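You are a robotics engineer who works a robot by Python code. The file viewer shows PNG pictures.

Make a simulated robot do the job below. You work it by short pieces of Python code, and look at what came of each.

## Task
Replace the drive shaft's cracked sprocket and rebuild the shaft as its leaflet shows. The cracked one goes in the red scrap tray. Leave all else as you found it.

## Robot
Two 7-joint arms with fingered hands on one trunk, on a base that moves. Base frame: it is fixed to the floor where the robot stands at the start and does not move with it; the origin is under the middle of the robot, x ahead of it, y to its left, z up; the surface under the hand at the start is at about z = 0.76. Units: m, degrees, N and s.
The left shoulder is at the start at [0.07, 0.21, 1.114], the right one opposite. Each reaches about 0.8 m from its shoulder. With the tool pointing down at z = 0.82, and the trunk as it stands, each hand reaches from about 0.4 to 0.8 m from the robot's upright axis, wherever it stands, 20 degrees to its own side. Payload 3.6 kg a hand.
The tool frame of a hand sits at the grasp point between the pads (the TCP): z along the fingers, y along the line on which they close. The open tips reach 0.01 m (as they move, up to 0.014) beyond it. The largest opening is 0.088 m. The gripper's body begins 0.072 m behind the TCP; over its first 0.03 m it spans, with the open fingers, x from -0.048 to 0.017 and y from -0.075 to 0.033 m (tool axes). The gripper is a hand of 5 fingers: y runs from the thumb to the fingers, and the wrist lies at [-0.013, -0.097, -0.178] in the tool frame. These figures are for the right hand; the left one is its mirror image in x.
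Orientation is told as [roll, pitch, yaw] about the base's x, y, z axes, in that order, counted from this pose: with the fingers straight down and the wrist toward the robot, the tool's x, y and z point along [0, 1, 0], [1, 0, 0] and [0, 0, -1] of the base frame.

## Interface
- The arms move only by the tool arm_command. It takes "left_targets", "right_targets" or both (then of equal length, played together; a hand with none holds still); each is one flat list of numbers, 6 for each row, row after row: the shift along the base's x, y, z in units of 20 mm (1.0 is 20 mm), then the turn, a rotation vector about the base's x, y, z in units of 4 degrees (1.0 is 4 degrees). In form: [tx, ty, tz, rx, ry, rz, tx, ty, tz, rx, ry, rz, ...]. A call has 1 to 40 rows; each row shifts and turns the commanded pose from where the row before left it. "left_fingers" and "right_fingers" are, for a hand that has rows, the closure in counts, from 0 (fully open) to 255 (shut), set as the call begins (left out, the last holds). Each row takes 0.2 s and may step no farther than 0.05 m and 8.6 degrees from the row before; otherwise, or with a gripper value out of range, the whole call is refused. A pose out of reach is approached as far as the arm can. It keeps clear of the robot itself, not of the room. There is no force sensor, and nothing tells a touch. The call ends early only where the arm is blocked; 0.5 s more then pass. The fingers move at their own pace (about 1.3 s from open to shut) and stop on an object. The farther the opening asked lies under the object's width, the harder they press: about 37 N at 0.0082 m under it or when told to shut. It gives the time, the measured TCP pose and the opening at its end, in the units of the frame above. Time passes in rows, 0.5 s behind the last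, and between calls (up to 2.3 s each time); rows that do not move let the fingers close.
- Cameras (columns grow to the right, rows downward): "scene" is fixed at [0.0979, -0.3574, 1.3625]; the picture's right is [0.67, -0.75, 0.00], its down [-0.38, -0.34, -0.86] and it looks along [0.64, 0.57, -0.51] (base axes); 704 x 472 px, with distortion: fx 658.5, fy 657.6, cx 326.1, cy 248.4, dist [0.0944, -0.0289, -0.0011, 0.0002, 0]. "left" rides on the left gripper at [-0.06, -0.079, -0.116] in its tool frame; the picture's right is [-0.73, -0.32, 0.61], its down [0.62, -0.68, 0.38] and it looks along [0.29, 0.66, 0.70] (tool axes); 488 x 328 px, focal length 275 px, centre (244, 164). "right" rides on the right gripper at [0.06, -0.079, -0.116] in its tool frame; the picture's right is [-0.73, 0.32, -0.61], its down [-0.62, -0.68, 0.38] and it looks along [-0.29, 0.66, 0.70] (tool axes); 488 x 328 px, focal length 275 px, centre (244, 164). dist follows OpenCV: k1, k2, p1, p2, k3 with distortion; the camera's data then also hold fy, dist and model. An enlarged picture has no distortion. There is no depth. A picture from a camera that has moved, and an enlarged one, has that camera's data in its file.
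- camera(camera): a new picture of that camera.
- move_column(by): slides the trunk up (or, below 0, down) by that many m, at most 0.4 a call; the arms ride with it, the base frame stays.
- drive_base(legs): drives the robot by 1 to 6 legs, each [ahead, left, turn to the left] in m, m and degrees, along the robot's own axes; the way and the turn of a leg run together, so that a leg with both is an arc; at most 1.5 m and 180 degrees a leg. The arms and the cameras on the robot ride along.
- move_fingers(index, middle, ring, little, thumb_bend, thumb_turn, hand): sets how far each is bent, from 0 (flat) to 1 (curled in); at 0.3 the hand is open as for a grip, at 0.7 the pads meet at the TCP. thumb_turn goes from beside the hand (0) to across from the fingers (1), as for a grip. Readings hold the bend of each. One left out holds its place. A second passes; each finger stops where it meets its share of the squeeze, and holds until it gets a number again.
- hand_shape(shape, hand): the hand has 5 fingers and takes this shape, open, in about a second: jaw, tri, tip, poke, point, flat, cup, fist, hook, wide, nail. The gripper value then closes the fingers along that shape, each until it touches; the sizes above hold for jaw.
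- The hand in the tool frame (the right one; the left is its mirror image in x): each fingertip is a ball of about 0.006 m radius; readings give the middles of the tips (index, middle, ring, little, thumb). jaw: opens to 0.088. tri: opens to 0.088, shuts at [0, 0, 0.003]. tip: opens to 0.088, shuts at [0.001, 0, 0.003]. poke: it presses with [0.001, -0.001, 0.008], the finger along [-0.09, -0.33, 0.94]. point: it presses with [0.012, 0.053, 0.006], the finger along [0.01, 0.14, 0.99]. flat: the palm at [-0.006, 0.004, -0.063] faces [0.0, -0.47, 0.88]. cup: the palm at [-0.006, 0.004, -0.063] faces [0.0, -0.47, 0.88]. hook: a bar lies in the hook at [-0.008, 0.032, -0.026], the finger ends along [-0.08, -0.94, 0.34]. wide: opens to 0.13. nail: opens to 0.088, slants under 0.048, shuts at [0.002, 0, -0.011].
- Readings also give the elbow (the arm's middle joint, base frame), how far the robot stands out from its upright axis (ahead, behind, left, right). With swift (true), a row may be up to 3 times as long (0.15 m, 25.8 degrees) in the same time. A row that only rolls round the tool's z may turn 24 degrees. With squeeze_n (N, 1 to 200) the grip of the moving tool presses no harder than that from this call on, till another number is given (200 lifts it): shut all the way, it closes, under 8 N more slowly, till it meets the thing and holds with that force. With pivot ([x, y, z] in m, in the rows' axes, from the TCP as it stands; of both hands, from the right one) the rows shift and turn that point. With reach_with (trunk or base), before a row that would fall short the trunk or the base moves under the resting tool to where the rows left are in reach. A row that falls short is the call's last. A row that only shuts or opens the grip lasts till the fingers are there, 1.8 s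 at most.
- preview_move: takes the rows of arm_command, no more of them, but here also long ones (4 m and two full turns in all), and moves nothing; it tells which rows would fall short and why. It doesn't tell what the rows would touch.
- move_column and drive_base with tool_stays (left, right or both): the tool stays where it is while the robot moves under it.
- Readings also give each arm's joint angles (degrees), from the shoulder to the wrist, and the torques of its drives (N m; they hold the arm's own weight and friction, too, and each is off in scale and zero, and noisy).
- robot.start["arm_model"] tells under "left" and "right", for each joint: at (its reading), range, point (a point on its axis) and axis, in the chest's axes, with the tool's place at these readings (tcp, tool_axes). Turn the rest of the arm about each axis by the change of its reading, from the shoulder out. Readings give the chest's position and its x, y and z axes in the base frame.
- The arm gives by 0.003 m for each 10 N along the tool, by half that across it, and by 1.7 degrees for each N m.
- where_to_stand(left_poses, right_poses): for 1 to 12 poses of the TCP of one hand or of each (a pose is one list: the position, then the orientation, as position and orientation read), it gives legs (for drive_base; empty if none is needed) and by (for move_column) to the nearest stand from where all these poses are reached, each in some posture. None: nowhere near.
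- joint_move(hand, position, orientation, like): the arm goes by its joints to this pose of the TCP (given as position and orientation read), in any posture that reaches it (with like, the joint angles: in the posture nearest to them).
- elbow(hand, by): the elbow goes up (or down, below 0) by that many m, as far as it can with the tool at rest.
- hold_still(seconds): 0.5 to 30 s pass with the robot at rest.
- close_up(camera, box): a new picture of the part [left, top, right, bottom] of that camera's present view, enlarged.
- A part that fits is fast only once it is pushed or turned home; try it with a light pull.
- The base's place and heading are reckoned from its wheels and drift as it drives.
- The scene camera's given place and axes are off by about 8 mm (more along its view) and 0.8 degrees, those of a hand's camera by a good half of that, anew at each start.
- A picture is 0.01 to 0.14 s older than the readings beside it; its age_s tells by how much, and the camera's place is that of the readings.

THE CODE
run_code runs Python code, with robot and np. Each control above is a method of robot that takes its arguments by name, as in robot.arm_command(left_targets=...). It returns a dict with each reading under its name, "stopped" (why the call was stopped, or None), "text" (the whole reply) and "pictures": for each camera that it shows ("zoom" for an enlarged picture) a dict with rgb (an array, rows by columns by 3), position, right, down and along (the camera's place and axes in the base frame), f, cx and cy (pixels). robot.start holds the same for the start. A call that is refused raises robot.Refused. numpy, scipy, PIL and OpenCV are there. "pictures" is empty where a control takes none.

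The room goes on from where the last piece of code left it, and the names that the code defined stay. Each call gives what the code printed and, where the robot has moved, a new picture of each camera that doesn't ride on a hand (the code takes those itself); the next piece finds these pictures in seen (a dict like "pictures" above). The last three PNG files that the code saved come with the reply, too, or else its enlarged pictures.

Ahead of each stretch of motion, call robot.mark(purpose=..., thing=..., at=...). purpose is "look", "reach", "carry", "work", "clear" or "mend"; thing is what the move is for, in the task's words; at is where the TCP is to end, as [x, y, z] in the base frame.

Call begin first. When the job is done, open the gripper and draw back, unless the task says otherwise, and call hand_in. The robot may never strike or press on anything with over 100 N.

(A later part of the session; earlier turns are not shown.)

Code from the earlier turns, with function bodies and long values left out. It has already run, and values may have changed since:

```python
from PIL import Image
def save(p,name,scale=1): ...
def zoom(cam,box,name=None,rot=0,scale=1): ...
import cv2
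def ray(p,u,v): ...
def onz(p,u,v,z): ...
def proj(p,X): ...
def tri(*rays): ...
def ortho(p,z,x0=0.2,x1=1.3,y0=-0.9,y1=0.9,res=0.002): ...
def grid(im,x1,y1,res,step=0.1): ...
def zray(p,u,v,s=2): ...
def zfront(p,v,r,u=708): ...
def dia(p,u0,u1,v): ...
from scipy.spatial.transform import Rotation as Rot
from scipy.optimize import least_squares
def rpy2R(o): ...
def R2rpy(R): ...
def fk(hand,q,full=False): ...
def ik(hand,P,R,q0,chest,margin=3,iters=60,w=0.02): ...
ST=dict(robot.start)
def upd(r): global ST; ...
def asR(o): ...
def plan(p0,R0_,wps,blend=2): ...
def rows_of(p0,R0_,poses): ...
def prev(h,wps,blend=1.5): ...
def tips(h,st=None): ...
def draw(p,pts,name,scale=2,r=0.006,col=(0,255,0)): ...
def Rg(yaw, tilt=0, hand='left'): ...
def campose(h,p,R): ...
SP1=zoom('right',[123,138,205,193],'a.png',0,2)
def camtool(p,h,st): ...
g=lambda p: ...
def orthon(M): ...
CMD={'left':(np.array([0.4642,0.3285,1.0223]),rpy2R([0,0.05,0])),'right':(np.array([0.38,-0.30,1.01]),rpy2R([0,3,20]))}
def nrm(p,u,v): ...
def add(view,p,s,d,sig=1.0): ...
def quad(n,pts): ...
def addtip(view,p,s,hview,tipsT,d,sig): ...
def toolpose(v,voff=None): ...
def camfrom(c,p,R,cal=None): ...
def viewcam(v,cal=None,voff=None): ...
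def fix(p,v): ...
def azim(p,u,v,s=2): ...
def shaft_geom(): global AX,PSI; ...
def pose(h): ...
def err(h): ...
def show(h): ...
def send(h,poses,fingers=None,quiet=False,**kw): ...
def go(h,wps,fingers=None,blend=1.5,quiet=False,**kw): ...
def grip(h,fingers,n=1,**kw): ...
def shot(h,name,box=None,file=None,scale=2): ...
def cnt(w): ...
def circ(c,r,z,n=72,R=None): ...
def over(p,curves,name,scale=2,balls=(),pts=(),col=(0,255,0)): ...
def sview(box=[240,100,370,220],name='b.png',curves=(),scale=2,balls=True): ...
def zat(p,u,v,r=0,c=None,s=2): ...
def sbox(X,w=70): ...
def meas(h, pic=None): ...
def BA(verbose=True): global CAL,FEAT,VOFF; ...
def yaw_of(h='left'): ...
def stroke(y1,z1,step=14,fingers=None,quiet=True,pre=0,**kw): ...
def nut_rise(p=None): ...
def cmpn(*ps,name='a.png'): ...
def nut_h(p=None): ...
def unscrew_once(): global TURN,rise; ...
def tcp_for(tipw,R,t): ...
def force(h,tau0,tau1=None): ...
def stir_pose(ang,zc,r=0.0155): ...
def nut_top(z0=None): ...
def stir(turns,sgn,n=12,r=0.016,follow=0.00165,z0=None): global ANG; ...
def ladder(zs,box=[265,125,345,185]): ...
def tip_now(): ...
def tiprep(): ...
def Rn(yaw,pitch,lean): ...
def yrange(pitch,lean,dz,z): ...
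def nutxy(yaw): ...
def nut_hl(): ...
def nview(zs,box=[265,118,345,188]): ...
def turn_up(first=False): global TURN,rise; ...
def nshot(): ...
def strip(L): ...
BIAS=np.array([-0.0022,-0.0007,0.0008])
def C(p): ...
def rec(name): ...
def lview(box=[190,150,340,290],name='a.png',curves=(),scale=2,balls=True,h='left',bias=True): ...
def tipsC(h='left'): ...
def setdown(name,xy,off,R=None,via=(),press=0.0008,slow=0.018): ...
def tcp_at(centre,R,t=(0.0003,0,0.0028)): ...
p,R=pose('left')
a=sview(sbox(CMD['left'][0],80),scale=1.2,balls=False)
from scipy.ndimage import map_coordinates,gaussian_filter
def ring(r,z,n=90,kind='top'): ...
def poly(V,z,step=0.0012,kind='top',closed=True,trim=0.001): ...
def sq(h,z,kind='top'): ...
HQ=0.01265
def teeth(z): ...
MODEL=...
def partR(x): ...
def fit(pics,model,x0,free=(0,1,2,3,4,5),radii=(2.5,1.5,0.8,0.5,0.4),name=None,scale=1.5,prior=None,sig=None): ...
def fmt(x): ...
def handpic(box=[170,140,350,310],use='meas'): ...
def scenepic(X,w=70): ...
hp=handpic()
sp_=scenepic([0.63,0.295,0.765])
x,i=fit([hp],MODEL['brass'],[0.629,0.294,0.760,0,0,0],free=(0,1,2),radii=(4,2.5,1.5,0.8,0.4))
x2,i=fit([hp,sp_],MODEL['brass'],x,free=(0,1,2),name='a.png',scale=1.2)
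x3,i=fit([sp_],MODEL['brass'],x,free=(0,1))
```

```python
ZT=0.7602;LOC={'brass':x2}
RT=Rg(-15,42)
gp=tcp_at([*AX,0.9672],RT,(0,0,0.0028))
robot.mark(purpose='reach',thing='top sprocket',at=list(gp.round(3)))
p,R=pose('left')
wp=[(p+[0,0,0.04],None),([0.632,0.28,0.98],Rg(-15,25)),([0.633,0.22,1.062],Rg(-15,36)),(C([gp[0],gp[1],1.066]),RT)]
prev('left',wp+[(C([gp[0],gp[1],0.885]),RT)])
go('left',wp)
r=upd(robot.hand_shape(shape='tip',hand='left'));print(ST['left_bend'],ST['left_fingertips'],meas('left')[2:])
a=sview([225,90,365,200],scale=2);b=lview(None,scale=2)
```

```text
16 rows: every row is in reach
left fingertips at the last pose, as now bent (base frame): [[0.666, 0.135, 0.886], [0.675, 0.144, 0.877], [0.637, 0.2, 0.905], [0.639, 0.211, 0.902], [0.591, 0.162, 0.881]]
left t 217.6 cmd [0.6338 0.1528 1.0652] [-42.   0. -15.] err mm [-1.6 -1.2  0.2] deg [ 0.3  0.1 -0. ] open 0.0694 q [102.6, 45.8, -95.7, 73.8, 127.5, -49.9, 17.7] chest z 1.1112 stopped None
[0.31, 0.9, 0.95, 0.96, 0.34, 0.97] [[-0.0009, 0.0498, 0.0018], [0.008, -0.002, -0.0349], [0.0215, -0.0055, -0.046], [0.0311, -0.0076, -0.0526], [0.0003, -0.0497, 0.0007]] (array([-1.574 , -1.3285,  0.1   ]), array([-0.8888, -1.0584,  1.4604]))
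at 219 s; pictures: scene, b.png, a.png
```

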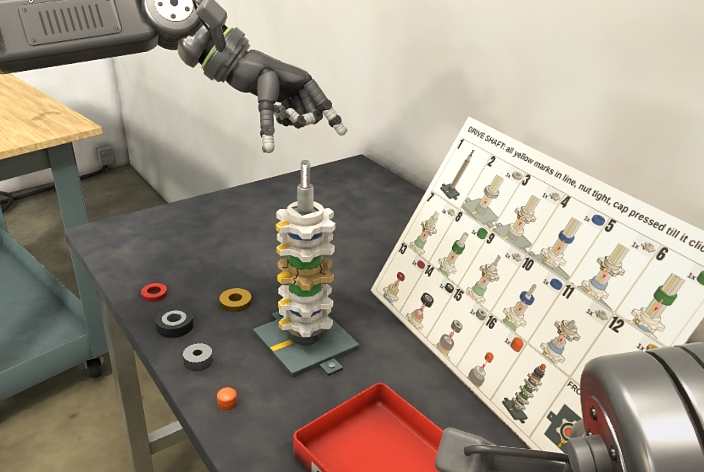

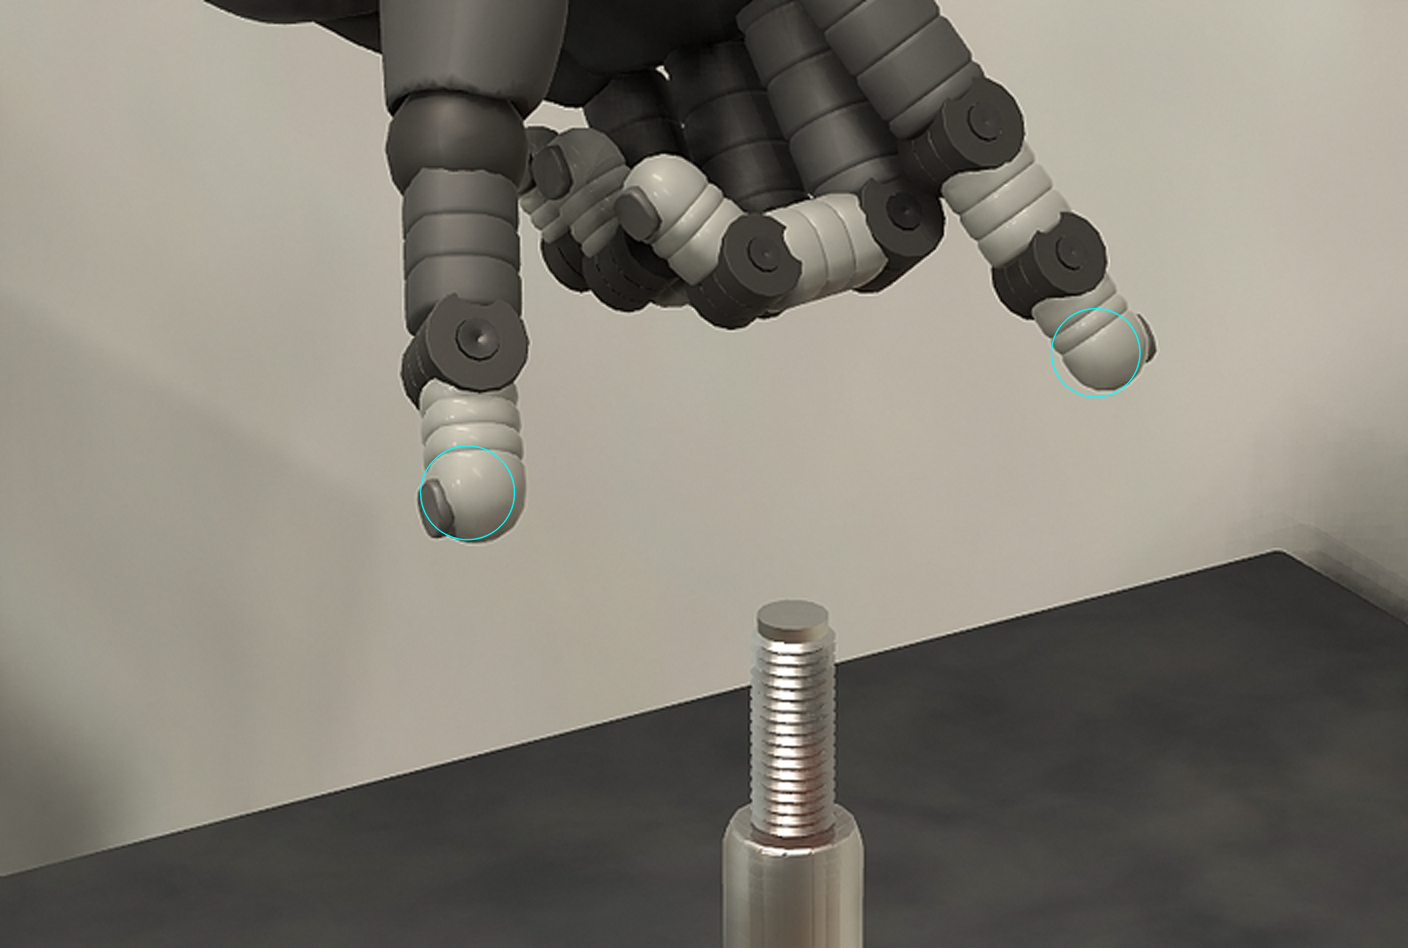

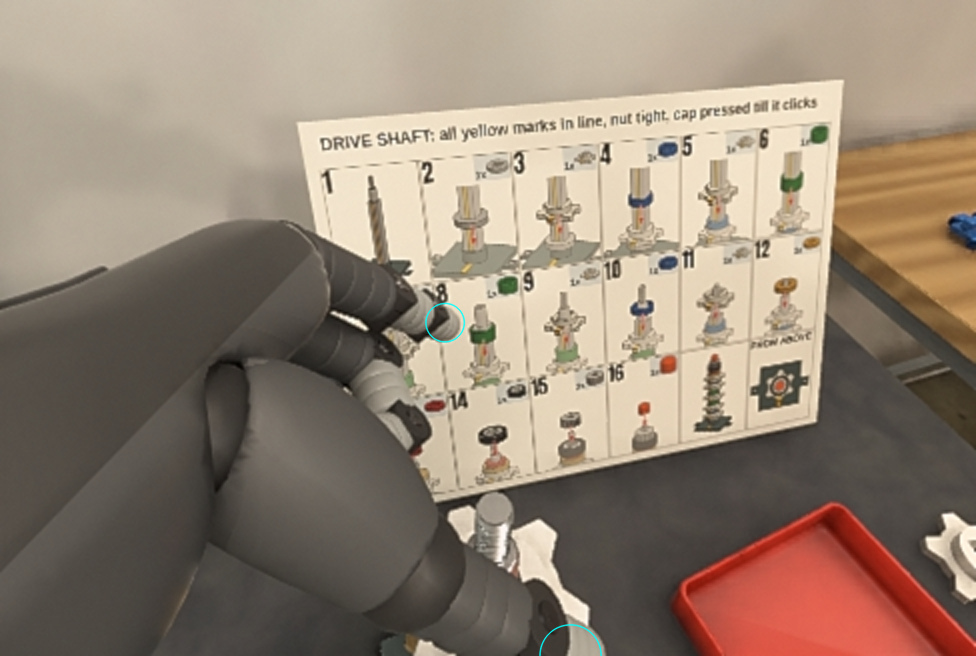

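```python
hz=lview([175,165,245,235],name='a.png',scale=1.5,balls=False)
mid=CMD['left'][0]+BIAS+RT@np.array([0,0,0.0028])
E=Rot.from_euler('z',-15,degrees=True).as_matrix()
X,e=tri(ray(a,766/2,255/2),ray(b,411/2,414/2));print('DIP face (y_tool, w, up) from ball midpoint',E.T@(X-mid),e)
X,e=tri(ray(a,906/2,213/2),ray(b,386/2,352/2));print('PIP face',E.T@(X-mid),e)
```

```text
DIP face (y_tool, w, up) from ball midpoint [0.0075 0.0201 0.017 ] [0.000563130224161386, 0.0005631302241615206]
PIP face [0.0304 0.0216 0.0173] [0.0017288375806237596, 0.0017288375806237244]
at 219 s; pictures: a.png
```

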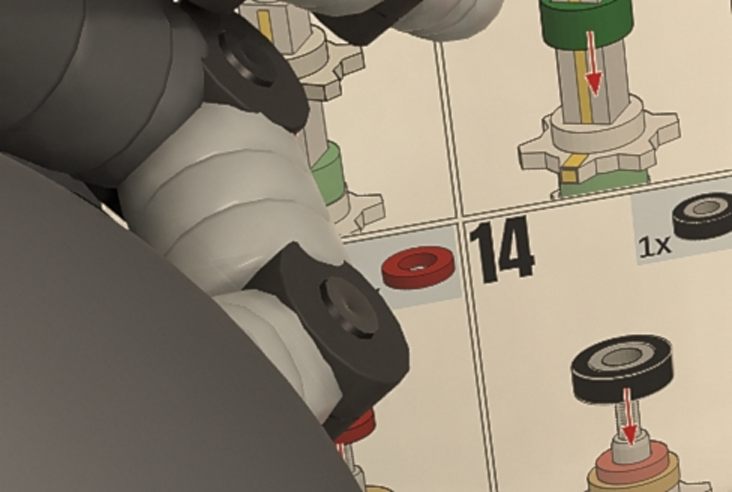

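```python
BIAS=np.array([-0.002,-0.0007,0.0008])
go('left',[(C(gp+[0,0,0.025]),None,0.025),(C(gp),None,0.010)],fingers=cnt(0.062))
print(meas('left')[2:],ST['left_fingertips'])
cs=[circ(AX,0.023,0.9724),circ(AX,0.005,1.0372)]
a=sview([250,150,360,250],curves=cs,scale=2);b=lview([160,140,350,320],curves=cs,scale=2)
```

```text
left t 220.7 cmd [0.6336 0.1528 0.9685] [-42.   0. -15.] err mm [-3.6  0.1  0.9] deg [0.2 0.1 0.1] open 0.0637 q [91.9, 47.3, -96.0, 76.3, 126.8, -41.0, 11.3] chest z 1.1103 stopped None
(array([-3.574 ,  0.0715,  0.9192]), array([-1.9428,  0.4956,  0.8766])) [[0.0004, 0.036, 0.0043], [0.0069, -0.0026, -0.0405], [0.0215, -0.0055, -0.046], [0.0305, -0.0068, -0.0524], [-0.0009, -0.037, 0.0034]]
at 221 s; pictures: scene, b.png, a.png
```

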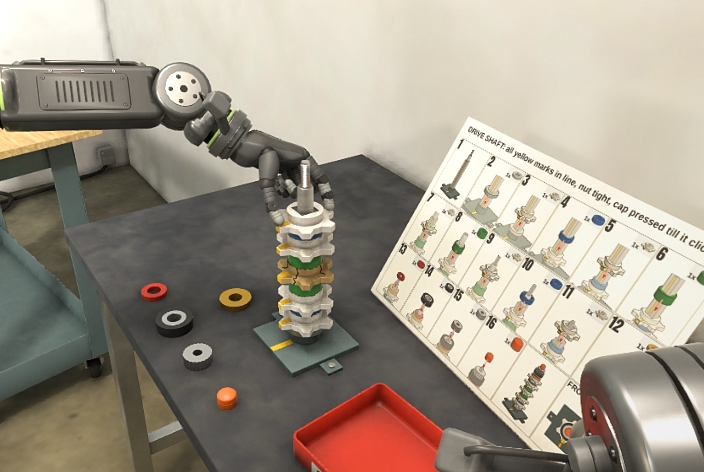

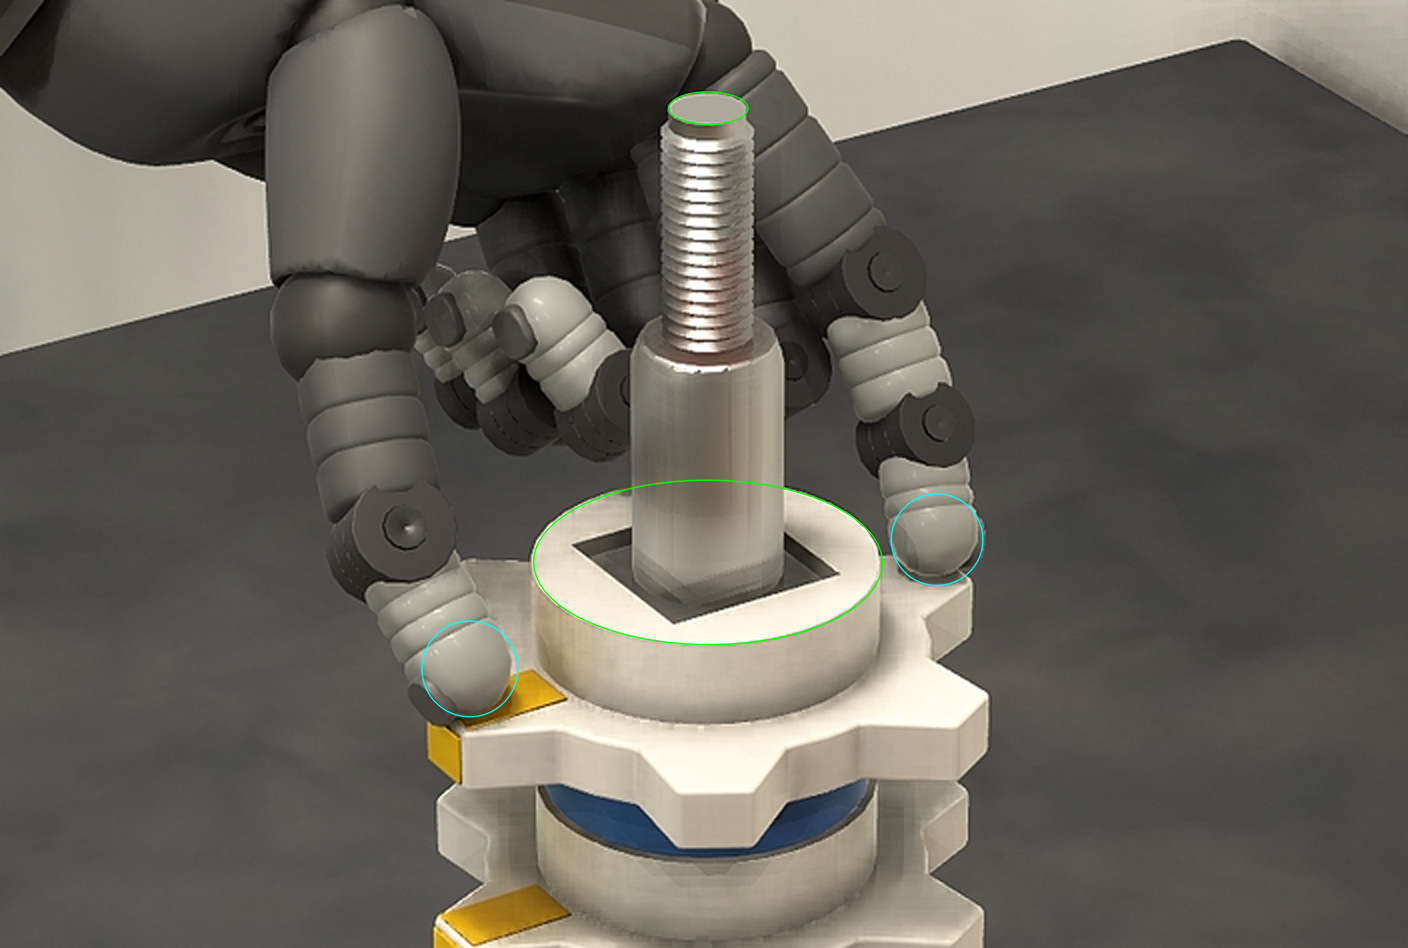

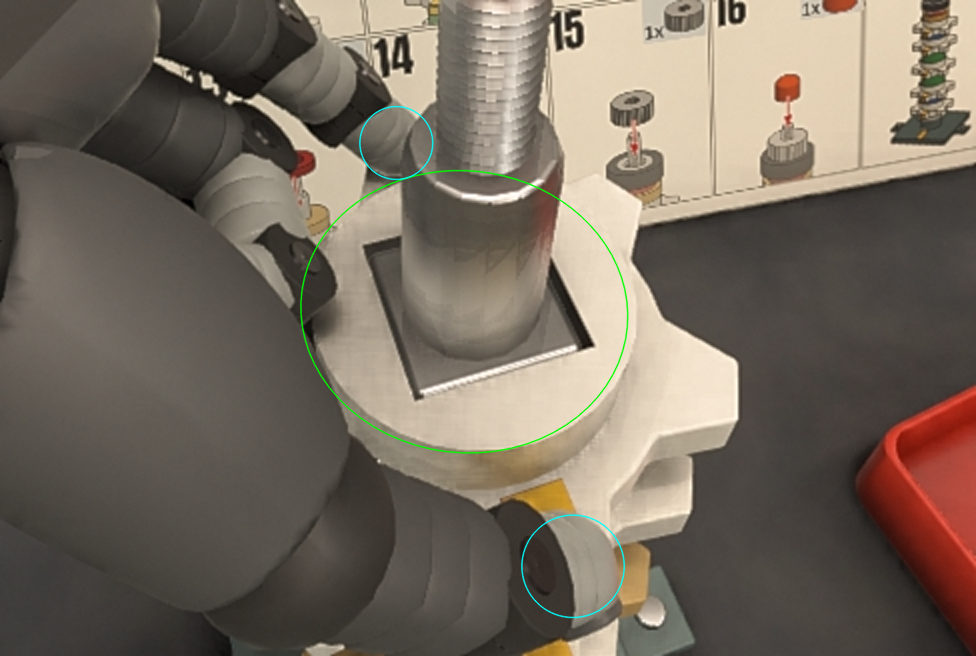

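```python
BALL=np.array([0,0,0.0028])
def rel(part,guess,free=(0,1,2,3,4,5),box=[160,140,350,320],name='a.png',radii=(2.5,1.5,0.8,0.5,0.4),scale=2,verbose=True,prior=None):
    """fit the part in the hand camera, with the hand taken to be at its commanded pose + BIAS; guess: [dx,dy,dz of the part's base from the ball midpoint, yaw deg]"""
    p=lview(box,name=None);mid=CMD['left'][0]+BIAS+CMD['left'][1]@BALL
    x0=np.r_[mid+np.array(guess[:3]),np.radians(guess[3:5]) if len(guess)>4 else (0,0),np.radians(guess[-1])]
    x,i=fit([p],MODEL[part],x0,free=free,name=name,scale=scale,radii=radii,prior=prior)
    yw=np.degrees(np.arctan2(CMD['left'][1][1,1],CMD['left'][1][0,1]));E=Rot.from_euler('z',yw,degrees=True).as_matrix()
    if verbose:print(part,'from pinch (along,left,up) mm',(E.T@(x[:3]-mid)*1000).round(2),'tilt(about along,left)',np.degrees(E.T@np.r_[x[3:5],0])[:2].round(1),'yaw %.1f'%np.degrees(x[5]),i)
    return x,x[:3]-mid
x,d=rel('spr',[0,0,-0.0148,-15],name='c.png')
print(fmt(x))
```

```text
spr from pinch (along,left,up) mm [ -0.9   -0.75 -14.13] tilt(about along,left) [0.9 1. ] yaw -15.9 n 170 inl 0.68
xyz [0.63   0.1498 0.9531] tilt [1.1 0.7] yaw -15.9
at 221 s; pictures: c.png
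```

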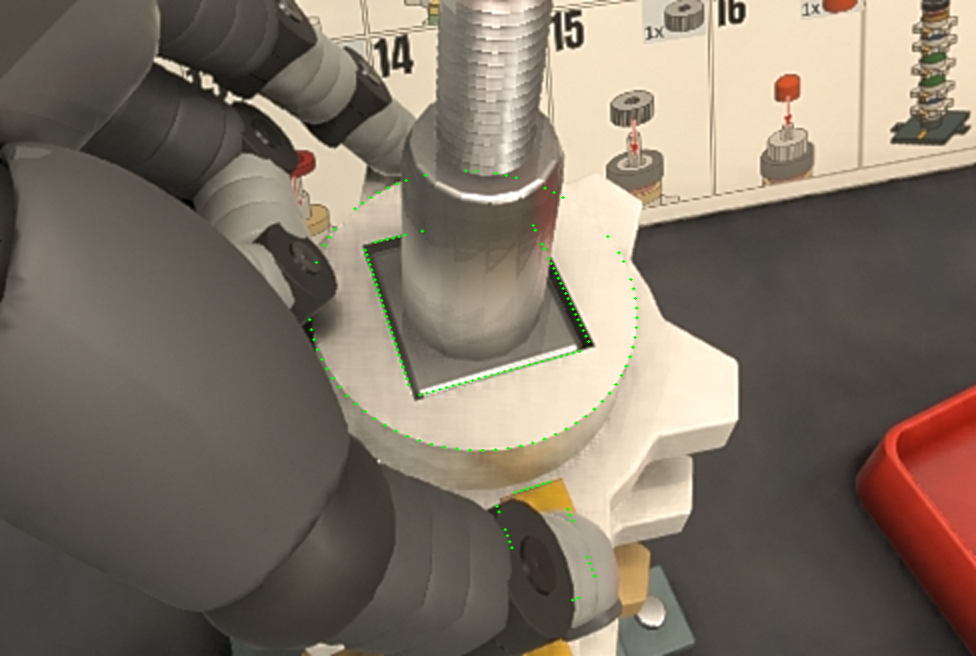

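```python
W_=Rot.from_euler('z',-15,degrees=True).as_matrix()[:,1];A_=Rot.from_euler('z',-15,degrees=True).as_matrix()[:,0]
p,R=pose('left');p=p-0.0012*W_
send('left',[(p,R)]*6,fingers=255,squeeze_n=10);print(ST['left_fingertips']);tau0=ST['left_joint torques']
x,d=rel('spr',[0,0,-0.0148,-15],name=None)
robot.mark(purpose='carry',thing='top sprocket',at=[0.632,0.152,1.065])
go('left',[(p+[0,0,0.022],None,0.006),(p+[0,0,0.055],None,0.012),(p+[0,0,0.097],None,0.02)],blend=1)
print(meas('left')[2:],ST['left_fingertips'])
x,d=rel('spr',[0,0,-0.0148,-15],name='a.png',radii=(4,2.5,1.5,0.8,0.5,0.4))
a=sview([235,105,375,235],scale=2,balls=False)
```

```text
left t 222.1 cmd [0.6333 0.1517 0.9685] [-42.   0. -15.] err mm [-2.9  0.9  0.8] deg [0.2 0.1 0.1] open 0.0637 q [91.9, 47.2, -96.0, 76.1, 126.8, -41.1, 11.4] chest z 1.1103 stopped None
[[-0.0008, 0.0358, 0.0039], [0.0069, -0.0019, -0.0489], [0.0207, -0.0055, -0.054], [0.0314, -0.0057, -0.0589], [-0.0009, -0.037, 0.0034]]
spr from pinch (along,left,up) mm [ -1.89  -1.2  -13.02] tilt(about along,left) [-0.5  1.2] yaw -15.6 n 175 inl 0.71
left t 224.7 cmd [0.6333 0.1517 1.0655] [-42.   0. -15.] err mm [-2.9 -0.9 -0.3] deg [0.2 0.1 0.1] open 0.0641 q [101.6, 46.3, -94.3, 74.5, 126.2, -50.1, 18.4] chest z 1.1106 stopped None
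(array([-2.8634, -0.8694, -0.2808]), array([-2.932 ,  0.9419, -0.0717])) [[-0.0008, 0.0358, 0.0039], [0.0069, -0.0019, -0.0489], [0.021, -0.0037, -0.0547], [0.031, -0.005, -0.0601], [0.0003, -0.0366, 0.0037]]
spr from pinch (along,left,up) mm [ -0.93  -0.95 -14.5 ] tilt(about along,left) [ 0.4 -0.4] yaw -15.5 n 221 inl 0.71
at 225 s; pictures: scene, a.png, b.png
```

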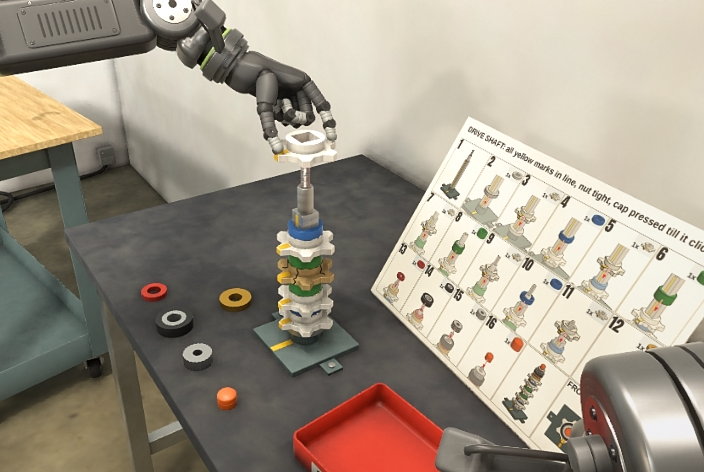

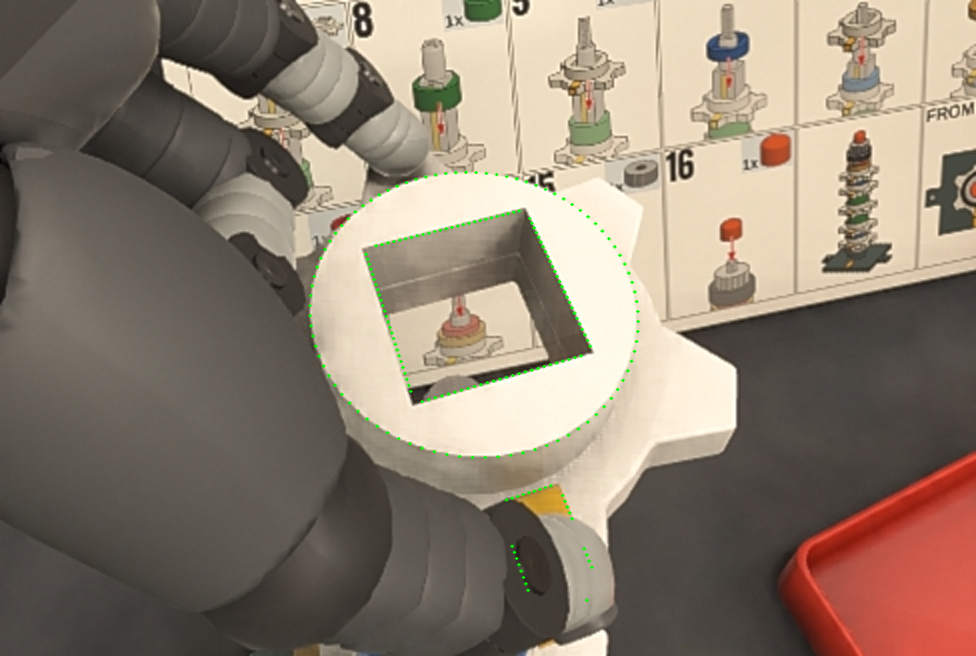

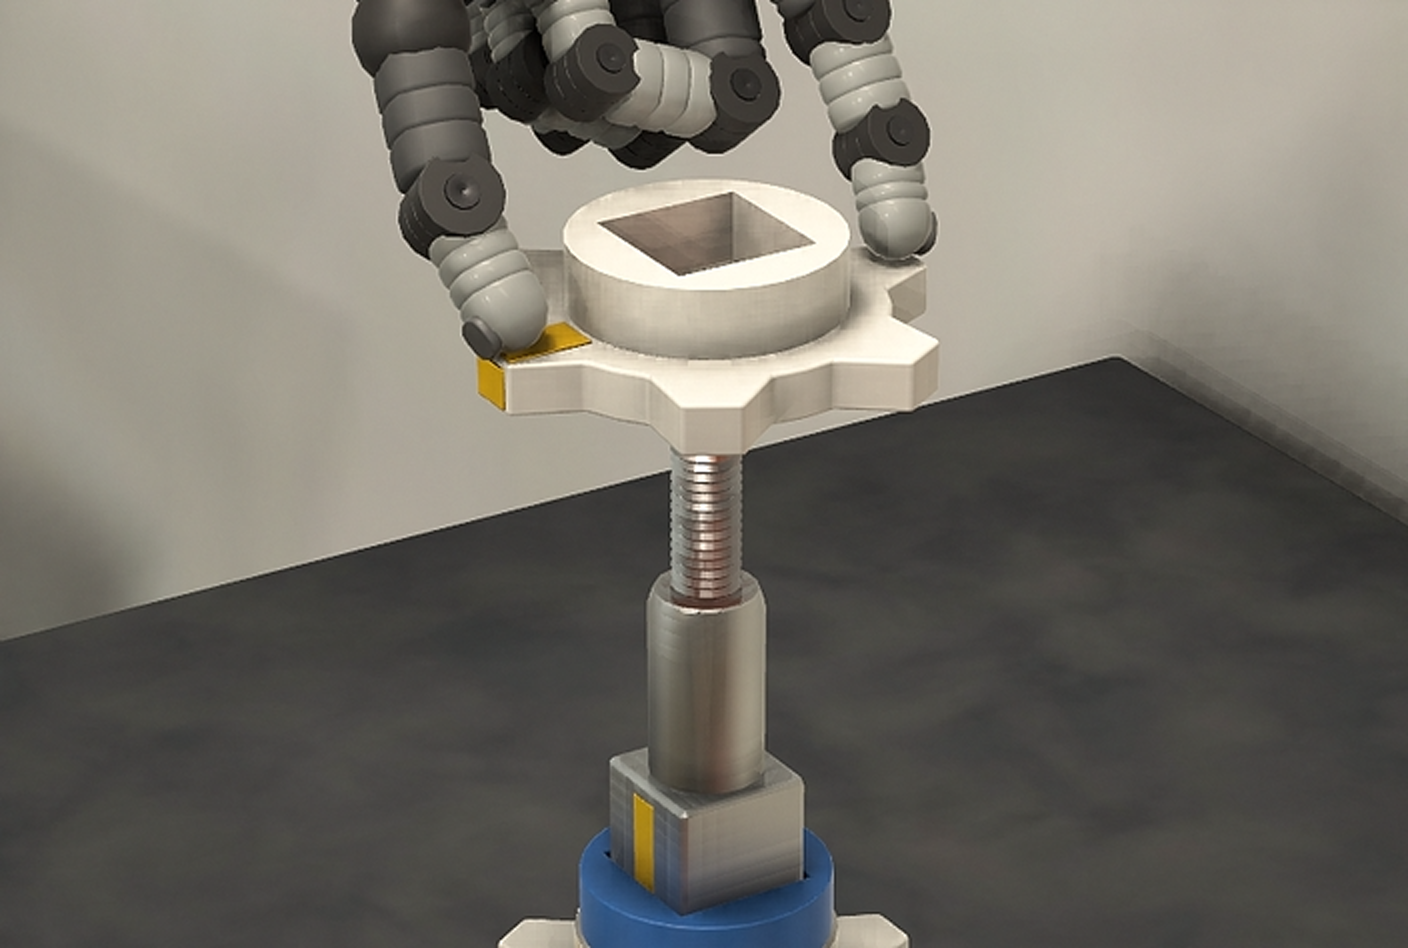

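```python
s1_=sview([258,135,306,167],name='a.png',scale=1.5,balls=False)
s2_=sview([305,120,353,152],name='b.png',scale=1.5,balls=False)
l1_=lview([255,255,337,310],name='c.png',scale=2,balls=False)
print(ST['left_bend'],ST['left_joint torques'])
```

```text
[0.42, 1.0, 1.0, 1.0, 0.4, 1.0] [14.54, -1.29, 6.62, 0.33, 0.34, 0.55, -0.04]
at 225 s; pictures: a.png, b.png, c.png
```

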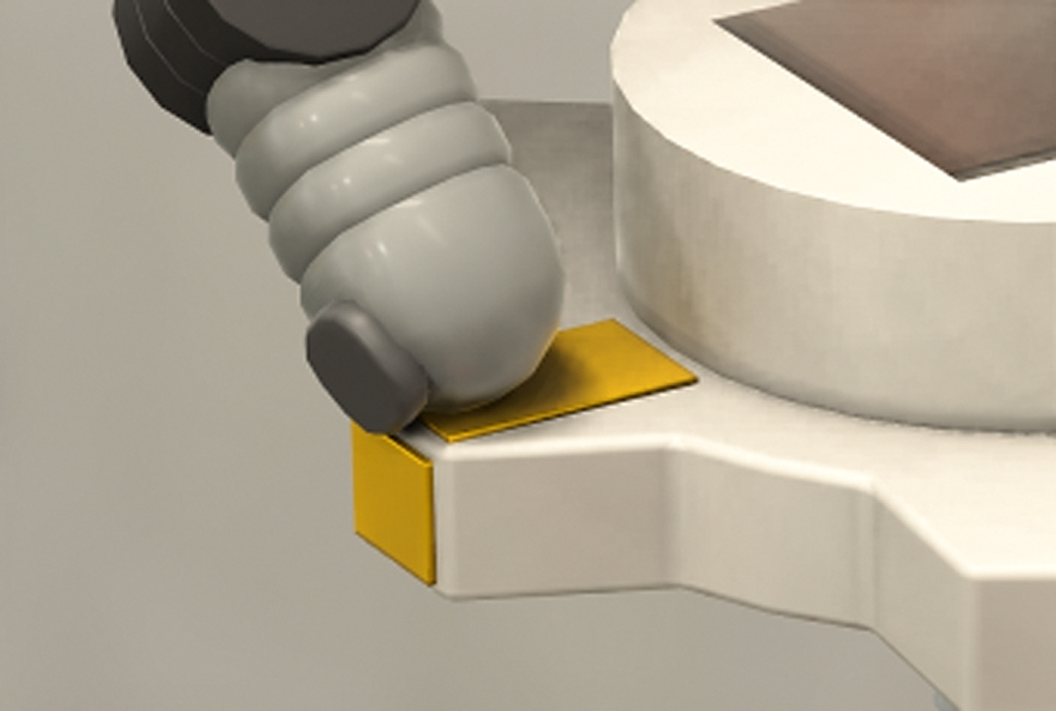

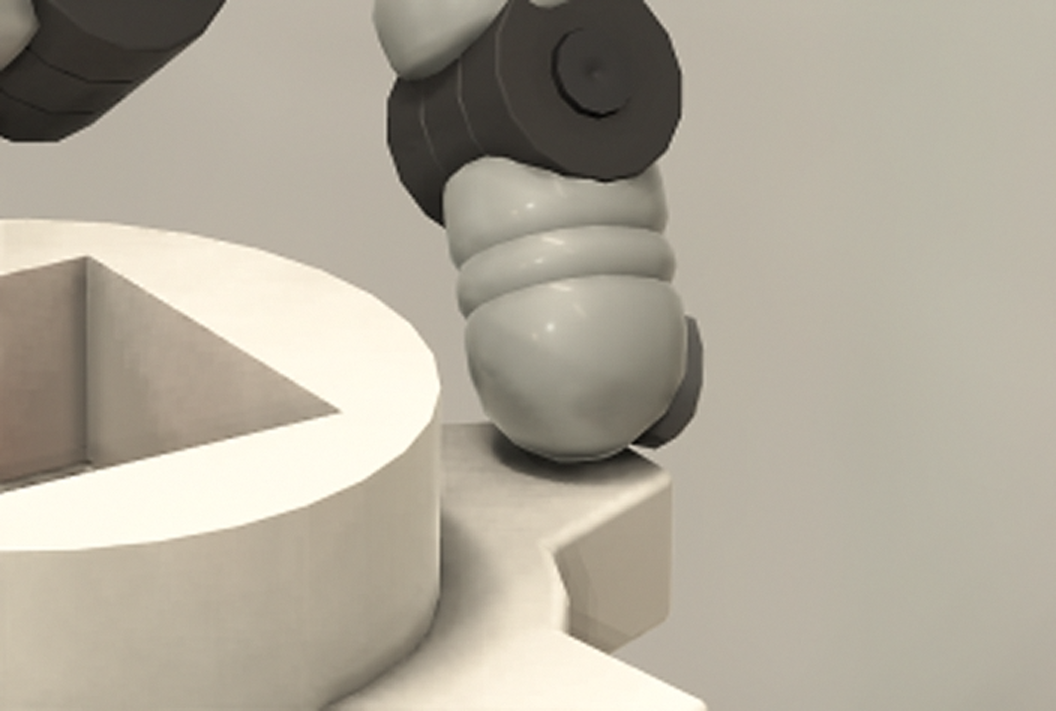

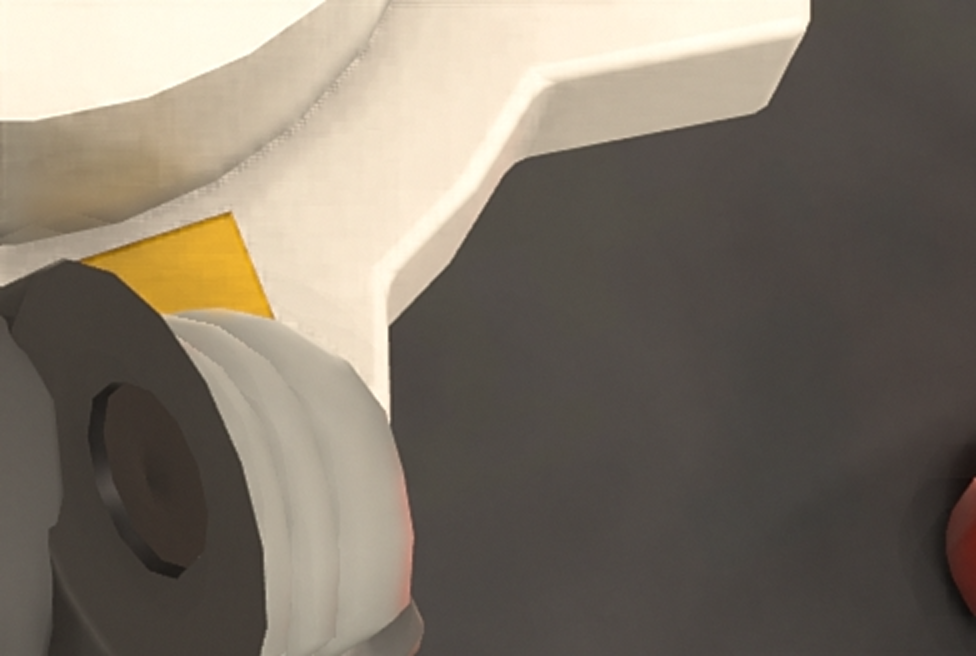

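```python
robot.mark(purpose='mend',thing='top sprocket',at=list(gp.round(3)))
p0=p.copy()
go('left',[(p0+[0,0,0.05],None,0.015),(p0+[0,0,0.024],None,0.008)],blend=1)
x,d=rel('spr',[-0.001,-0.0007,-0.0145,-15.5],name='a.png',radii=(1.5,0.8,0.5,0.4))
a=sview([265,170,345,235],scale=1.5,balls=False)
xs,i=fit([a],MODEL['spr'],x,free=(0,1,5));print('scene',fmt(xs),i,(xs[:2]-AX)*1000)
```

```text
left t 226.8 cmd [0.6333 0.1517 0.9925] [-42.   0. -15.] err mm [-3.5 -1.2 -0.7] deg [ 0.2  0.1 -0. ] open 0.0641 q [94.5, 47.4, -95.7, 76.8, 126.1, -43.0, 13.9] chest z 1.109 stopped None
spr from pinch (along,left,up) mm [ -0.86  -1.06 -14.66] tilt(about along,left) [ 0.1 -0.4] yaw -15.5 n 206 inl 0.59
scene xyz [0.6283 0.1475 0.9765] tilt [ 0.  -0.5] yaw -15.4 n 215 inl 0.86 [-2.808 -2.773]
at 227 s; pictures: scene, a.png, b.png
```

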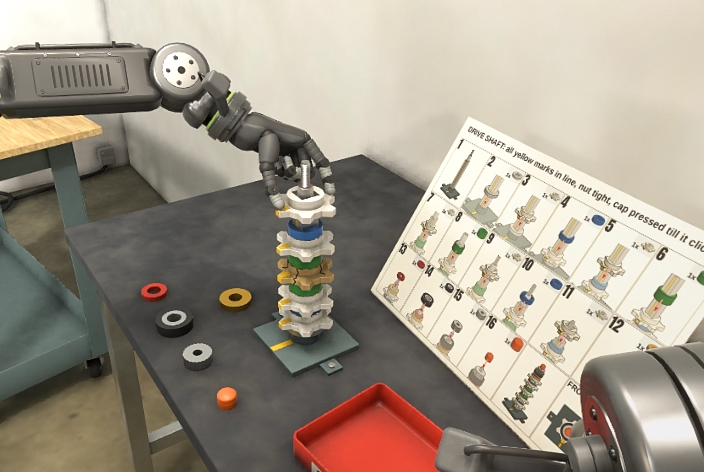

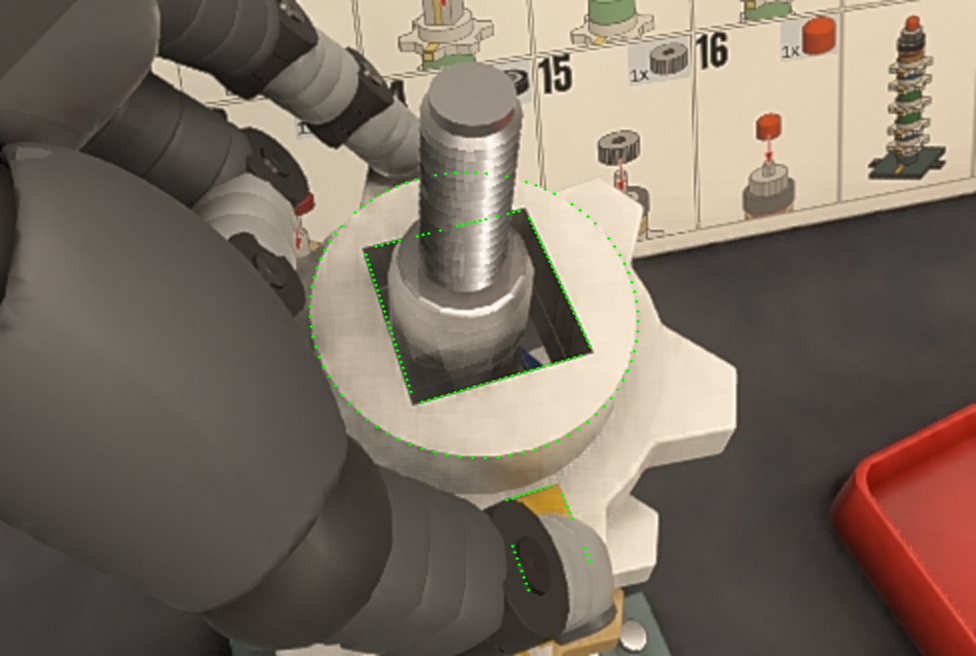

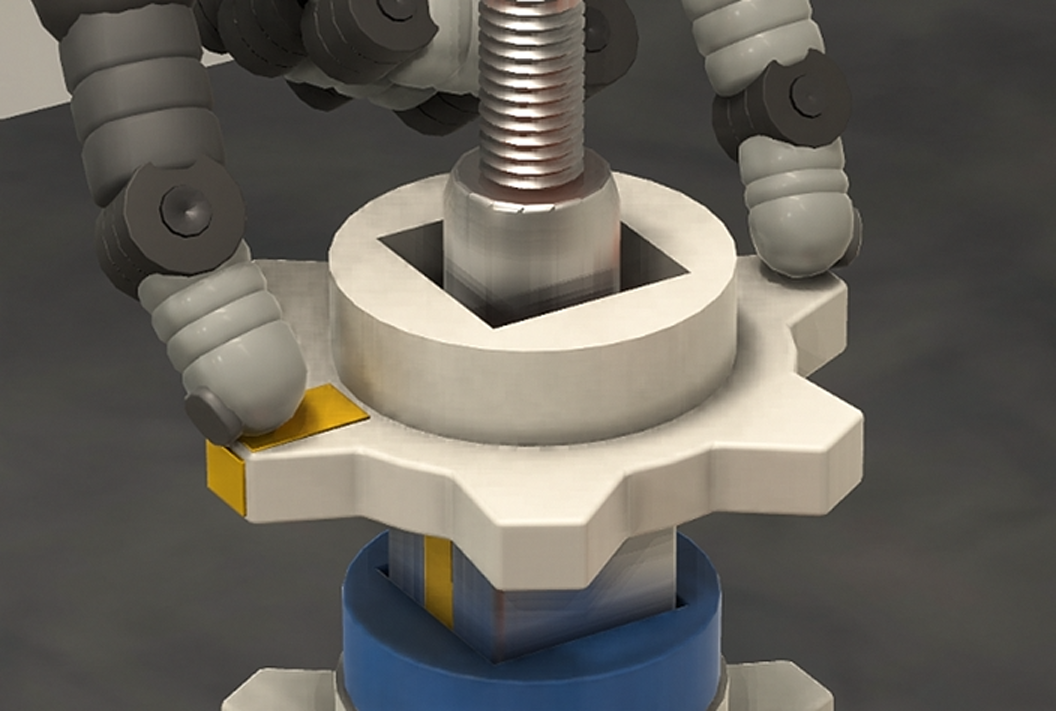

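```python
STUD=ring(0.005,0,48)
ss=scenepic([*AX,1.035],48)
xs0,i=fit([ss],STUD,[*AX,1.0372,0,0,0],free=(0,1,2),radii=(0.8,0.5,0.3),prior=[1e-4,1e-4,1e-2,1,1,1],name='c.png');print('stud',fmt(xs0),i)
ZSTUD=xs0[2]
def perp(d):
    d=d/np.linalg.norm(d);return np.eye(3)-np.outer(d,d)
def align(part,guess,box=[160,110,350,320],show_=True,stud=True,radii=(2.5,1.5,0.8,0.5,0.4),free=(0,1,2,3,4,5),sw=70):
    x,d=rel(part,guess,box=box,name=None,radii=radii,free=free)
    p=lview(box,name=None);A=[np.eye(3)/0.002];b=[np.zeros(3)];L=[]
    if stud:
        xs,i=fit([p],STUD,[*AX,ZSTUD,0,0,0],free=(0,1,2),radii=(3,2,1,0.5,0.3),prior=[.003,.003,.003,1,1,1]);e=np.r_[AX,ZSTUD]-xs[:3]
        M=perp(xs[:3]-p['position']);A+=[M/0.0002,np.eye(3)/0.0015];b+=[M@e/0.0002,e/0.0015];print(' stud says hand off',(e*1000).round(2),i)
    s=scenepic(x[:3]+[0,0,0.008],sw)
    x2,i=fit([s],MODEL[part],x,free=(0,1,2,5),radii=(3,2,1,0.5,0.4),prior=[.003,.003,.003,1,1,.05]);e=x2[:3]-x[:3]
    M=perp(x2[:3]-s['position']);A.append(M/0.0002);b.append(M@e/0.0002);print(' scene says',(M@e*1000).round(2),'yaw %.1f'%np.degrees(x2[5]),i)
    A=np.vstack(A);b=np.concatenate(b);dl=np.linalg.lstsq(A,b,rcond=None)[0]
    xt=x.copy();xt[:3]+=dl
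    print(' hand off',(dl*1000).round(2),'resid',np.abs(A@dl-b).max().round(1),'part from axis mm',((xt[:2]-AX)*1000).round(2),'z %.4f'%xt[2],'readings',((meas('left')[0]-CMD['left'][0]-BIAS)*1000).round(1))
    if show_:
        q=dict(p);q['position']=p['position']+dl
        P=np.vstack([m[0] for m in MODEL[part] if m[3]=='top']);Wp=xt[:3]+P@partR(xt).T;Sp=STUD[0][0]+np.r_[AX,ZSTUD]
        for pic,sc in((q,1.6),(s,1.1)):
            im=cv2.resize(np.asarray(pic['rgb']).astype(np.uint8),None,fx=sc,fy=sc,interpolation=cv2.INTER_CUBIC)
            for u in proj(pic,np.vstack([Wp,Sp])):cv2.circle(im,tuple(int(round(k*16)) for k in(u*sc-0.5)),14,(0,255,0),-1,cv2.LINE_AA,4)
            L.append(im)
        h=max(i.shape[0] for i in L);Image.fromarray(np.hstack([np.pad(i,((0,h-i.shape[0]),(0,0),(0,0))) for i in L])).save('a.png')
    return xt,dl
xt,dl=align('spr',[-0.001,-0.0007,-0.0145,-15.5])
```

```text
stud xyz [0.6311 0.1504 1.0371] tilt [0. 0.] yaw 0.0 n 49 inl 1.00
spr from pinch (along,left,up) mm [ -0.84  -1.25 -14.88] tilt(about along,left) [-0.9 -0.2] yaw -15.5 n 205 inl 0.76
 stud says hand off [  8.32  -5.45 -11.48] n 40 inl 0.68
 scene says [-0.5  -0.15 -0.89] yaw -16.2 n 211 inl 0.72
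 hand off [ 0.7   0.64 -1.76] resid 6.5 part from axis mm [-0.75 -1.51] z 0.9746 readings [-1.7  0.1 -1.1]
at 227 s; pictures: c.png, a.png
```

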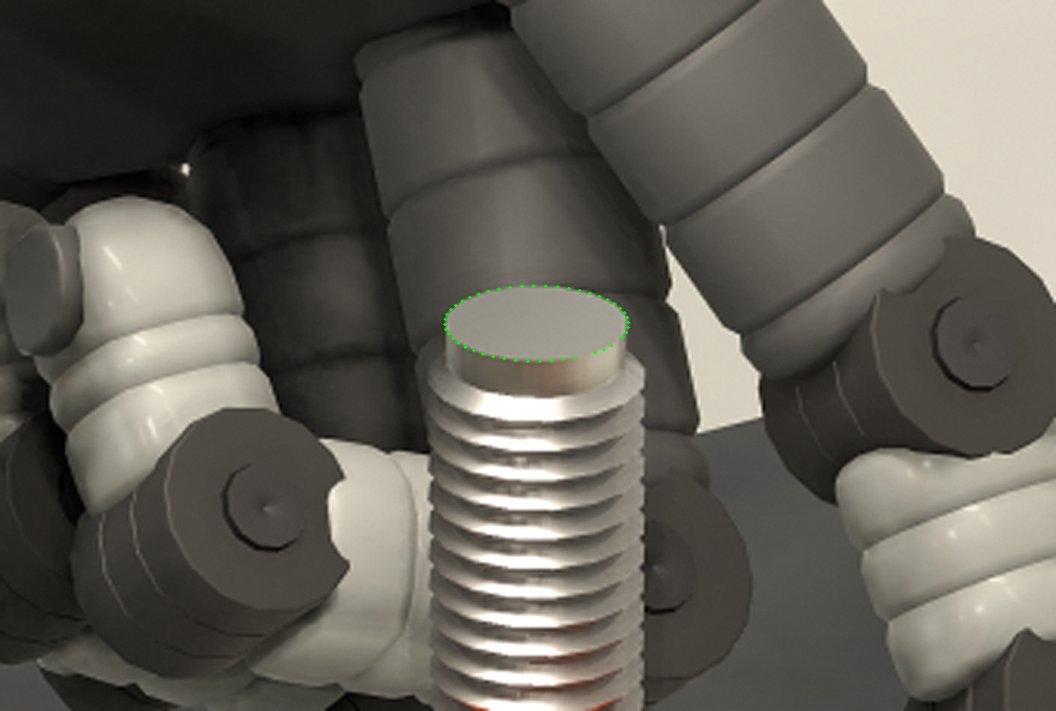

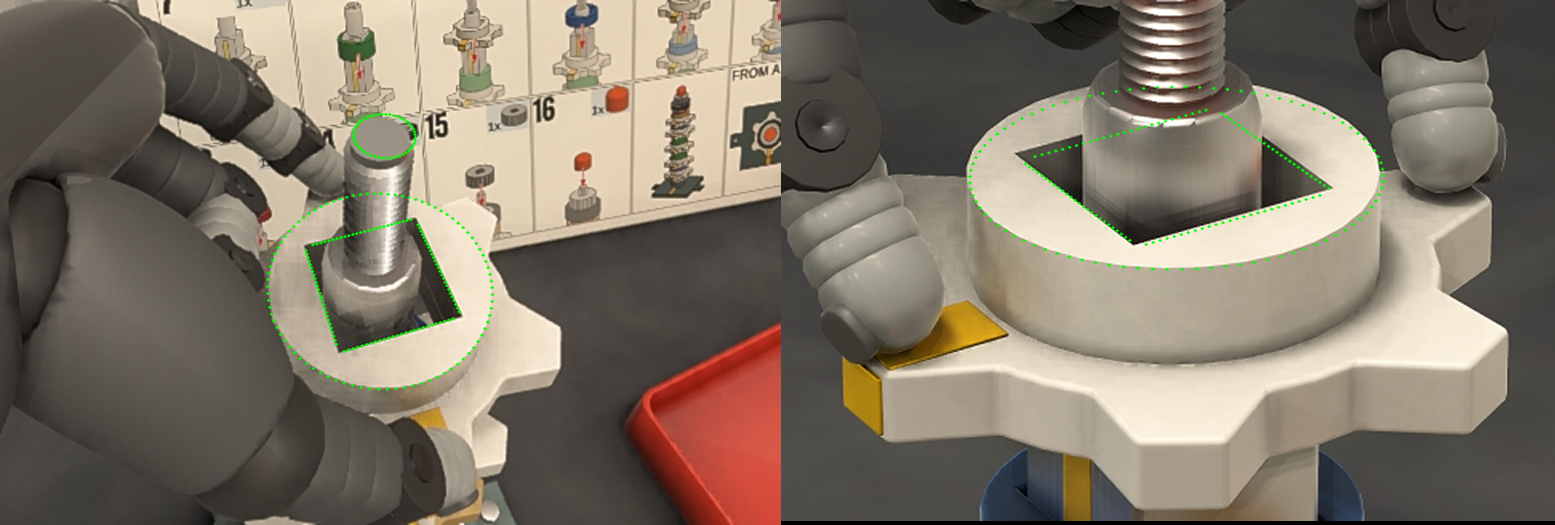

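```python
sp=fix(SP1,'R1')
zt=0.7602
c=np.array([onz(sp,u/2,v/2,zt+0.020) for u,v in((427,195),(627,190),(667,384),(467,398))]);cen=c.mean(0);yw=np.arctan2(*(c[1]+c[2]-c[0]-c[3])[1::-1])
print(cen,np.degrees(yw),np.linalg.norm(c-np.roll(c,1,0),axis=1))
E=Rot.from_euler('z',yw).as_matrix()
for n,(u,v) in dict(a1=(334,54),a2=(278,88),ar=(420,104),b1=(574,55),b2=(637,87),br=(508,104),c1=(788,277),c2=(802,343),cr=(710,247),cr2=(733,384),d1=(736,550),d2=(672,596),dr=(709,461),dr2=(600,548),e1=(441,624),e2=(370,591),er=(510,557),er2=(361,491),y1=(189,305),y2=(315,298),y3=(328,369),y4=(199,377)).items():
    X=E.T@(onz(sp,u/2,v/2,zt+0.008)-cen);an=np.arctan2(X[1],X[0]);k=np.round(an/(np.pi/3));Y=Rot.from_euler('z',-k*np.pi/3).as_matrix()@X
    print(n,(Y[:2]*1000).round(1),end='; ')
```

```text
[ 0.4905 -0.2269  0.7802] -25.43789454762744 [0.0255 0.0256 0.0254 0.0254]
a1 [39.2 -4.5]; a2 [39.2  4.3]; ar [28.6 -9.5]; b1 [39.1  4.6]; b2 [39.1 -4.4]; br [28.2 10.1]; c1 [39.   4.6]; c2 [38.9 -4.6]; cr [28.8  9.2]; cr2 [27.9 -9.5]; d1 [38.8  4.6]; d2 [38.2 -6.3]; dr [28.   9.6]; dr2 [28.1 -9.8]; e1 [39.5  4.5]; e2 [39.1 -4.5]; er [28.3  9.5]; er2 [28.1 -9.6]; y1 [38.3 -4.6]; y2 [23.6 -4.7]; y3 [23.6  4.2]; y4 [38.6  4.3];
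at 227 s; pictures: none, as the robot has not moved
```

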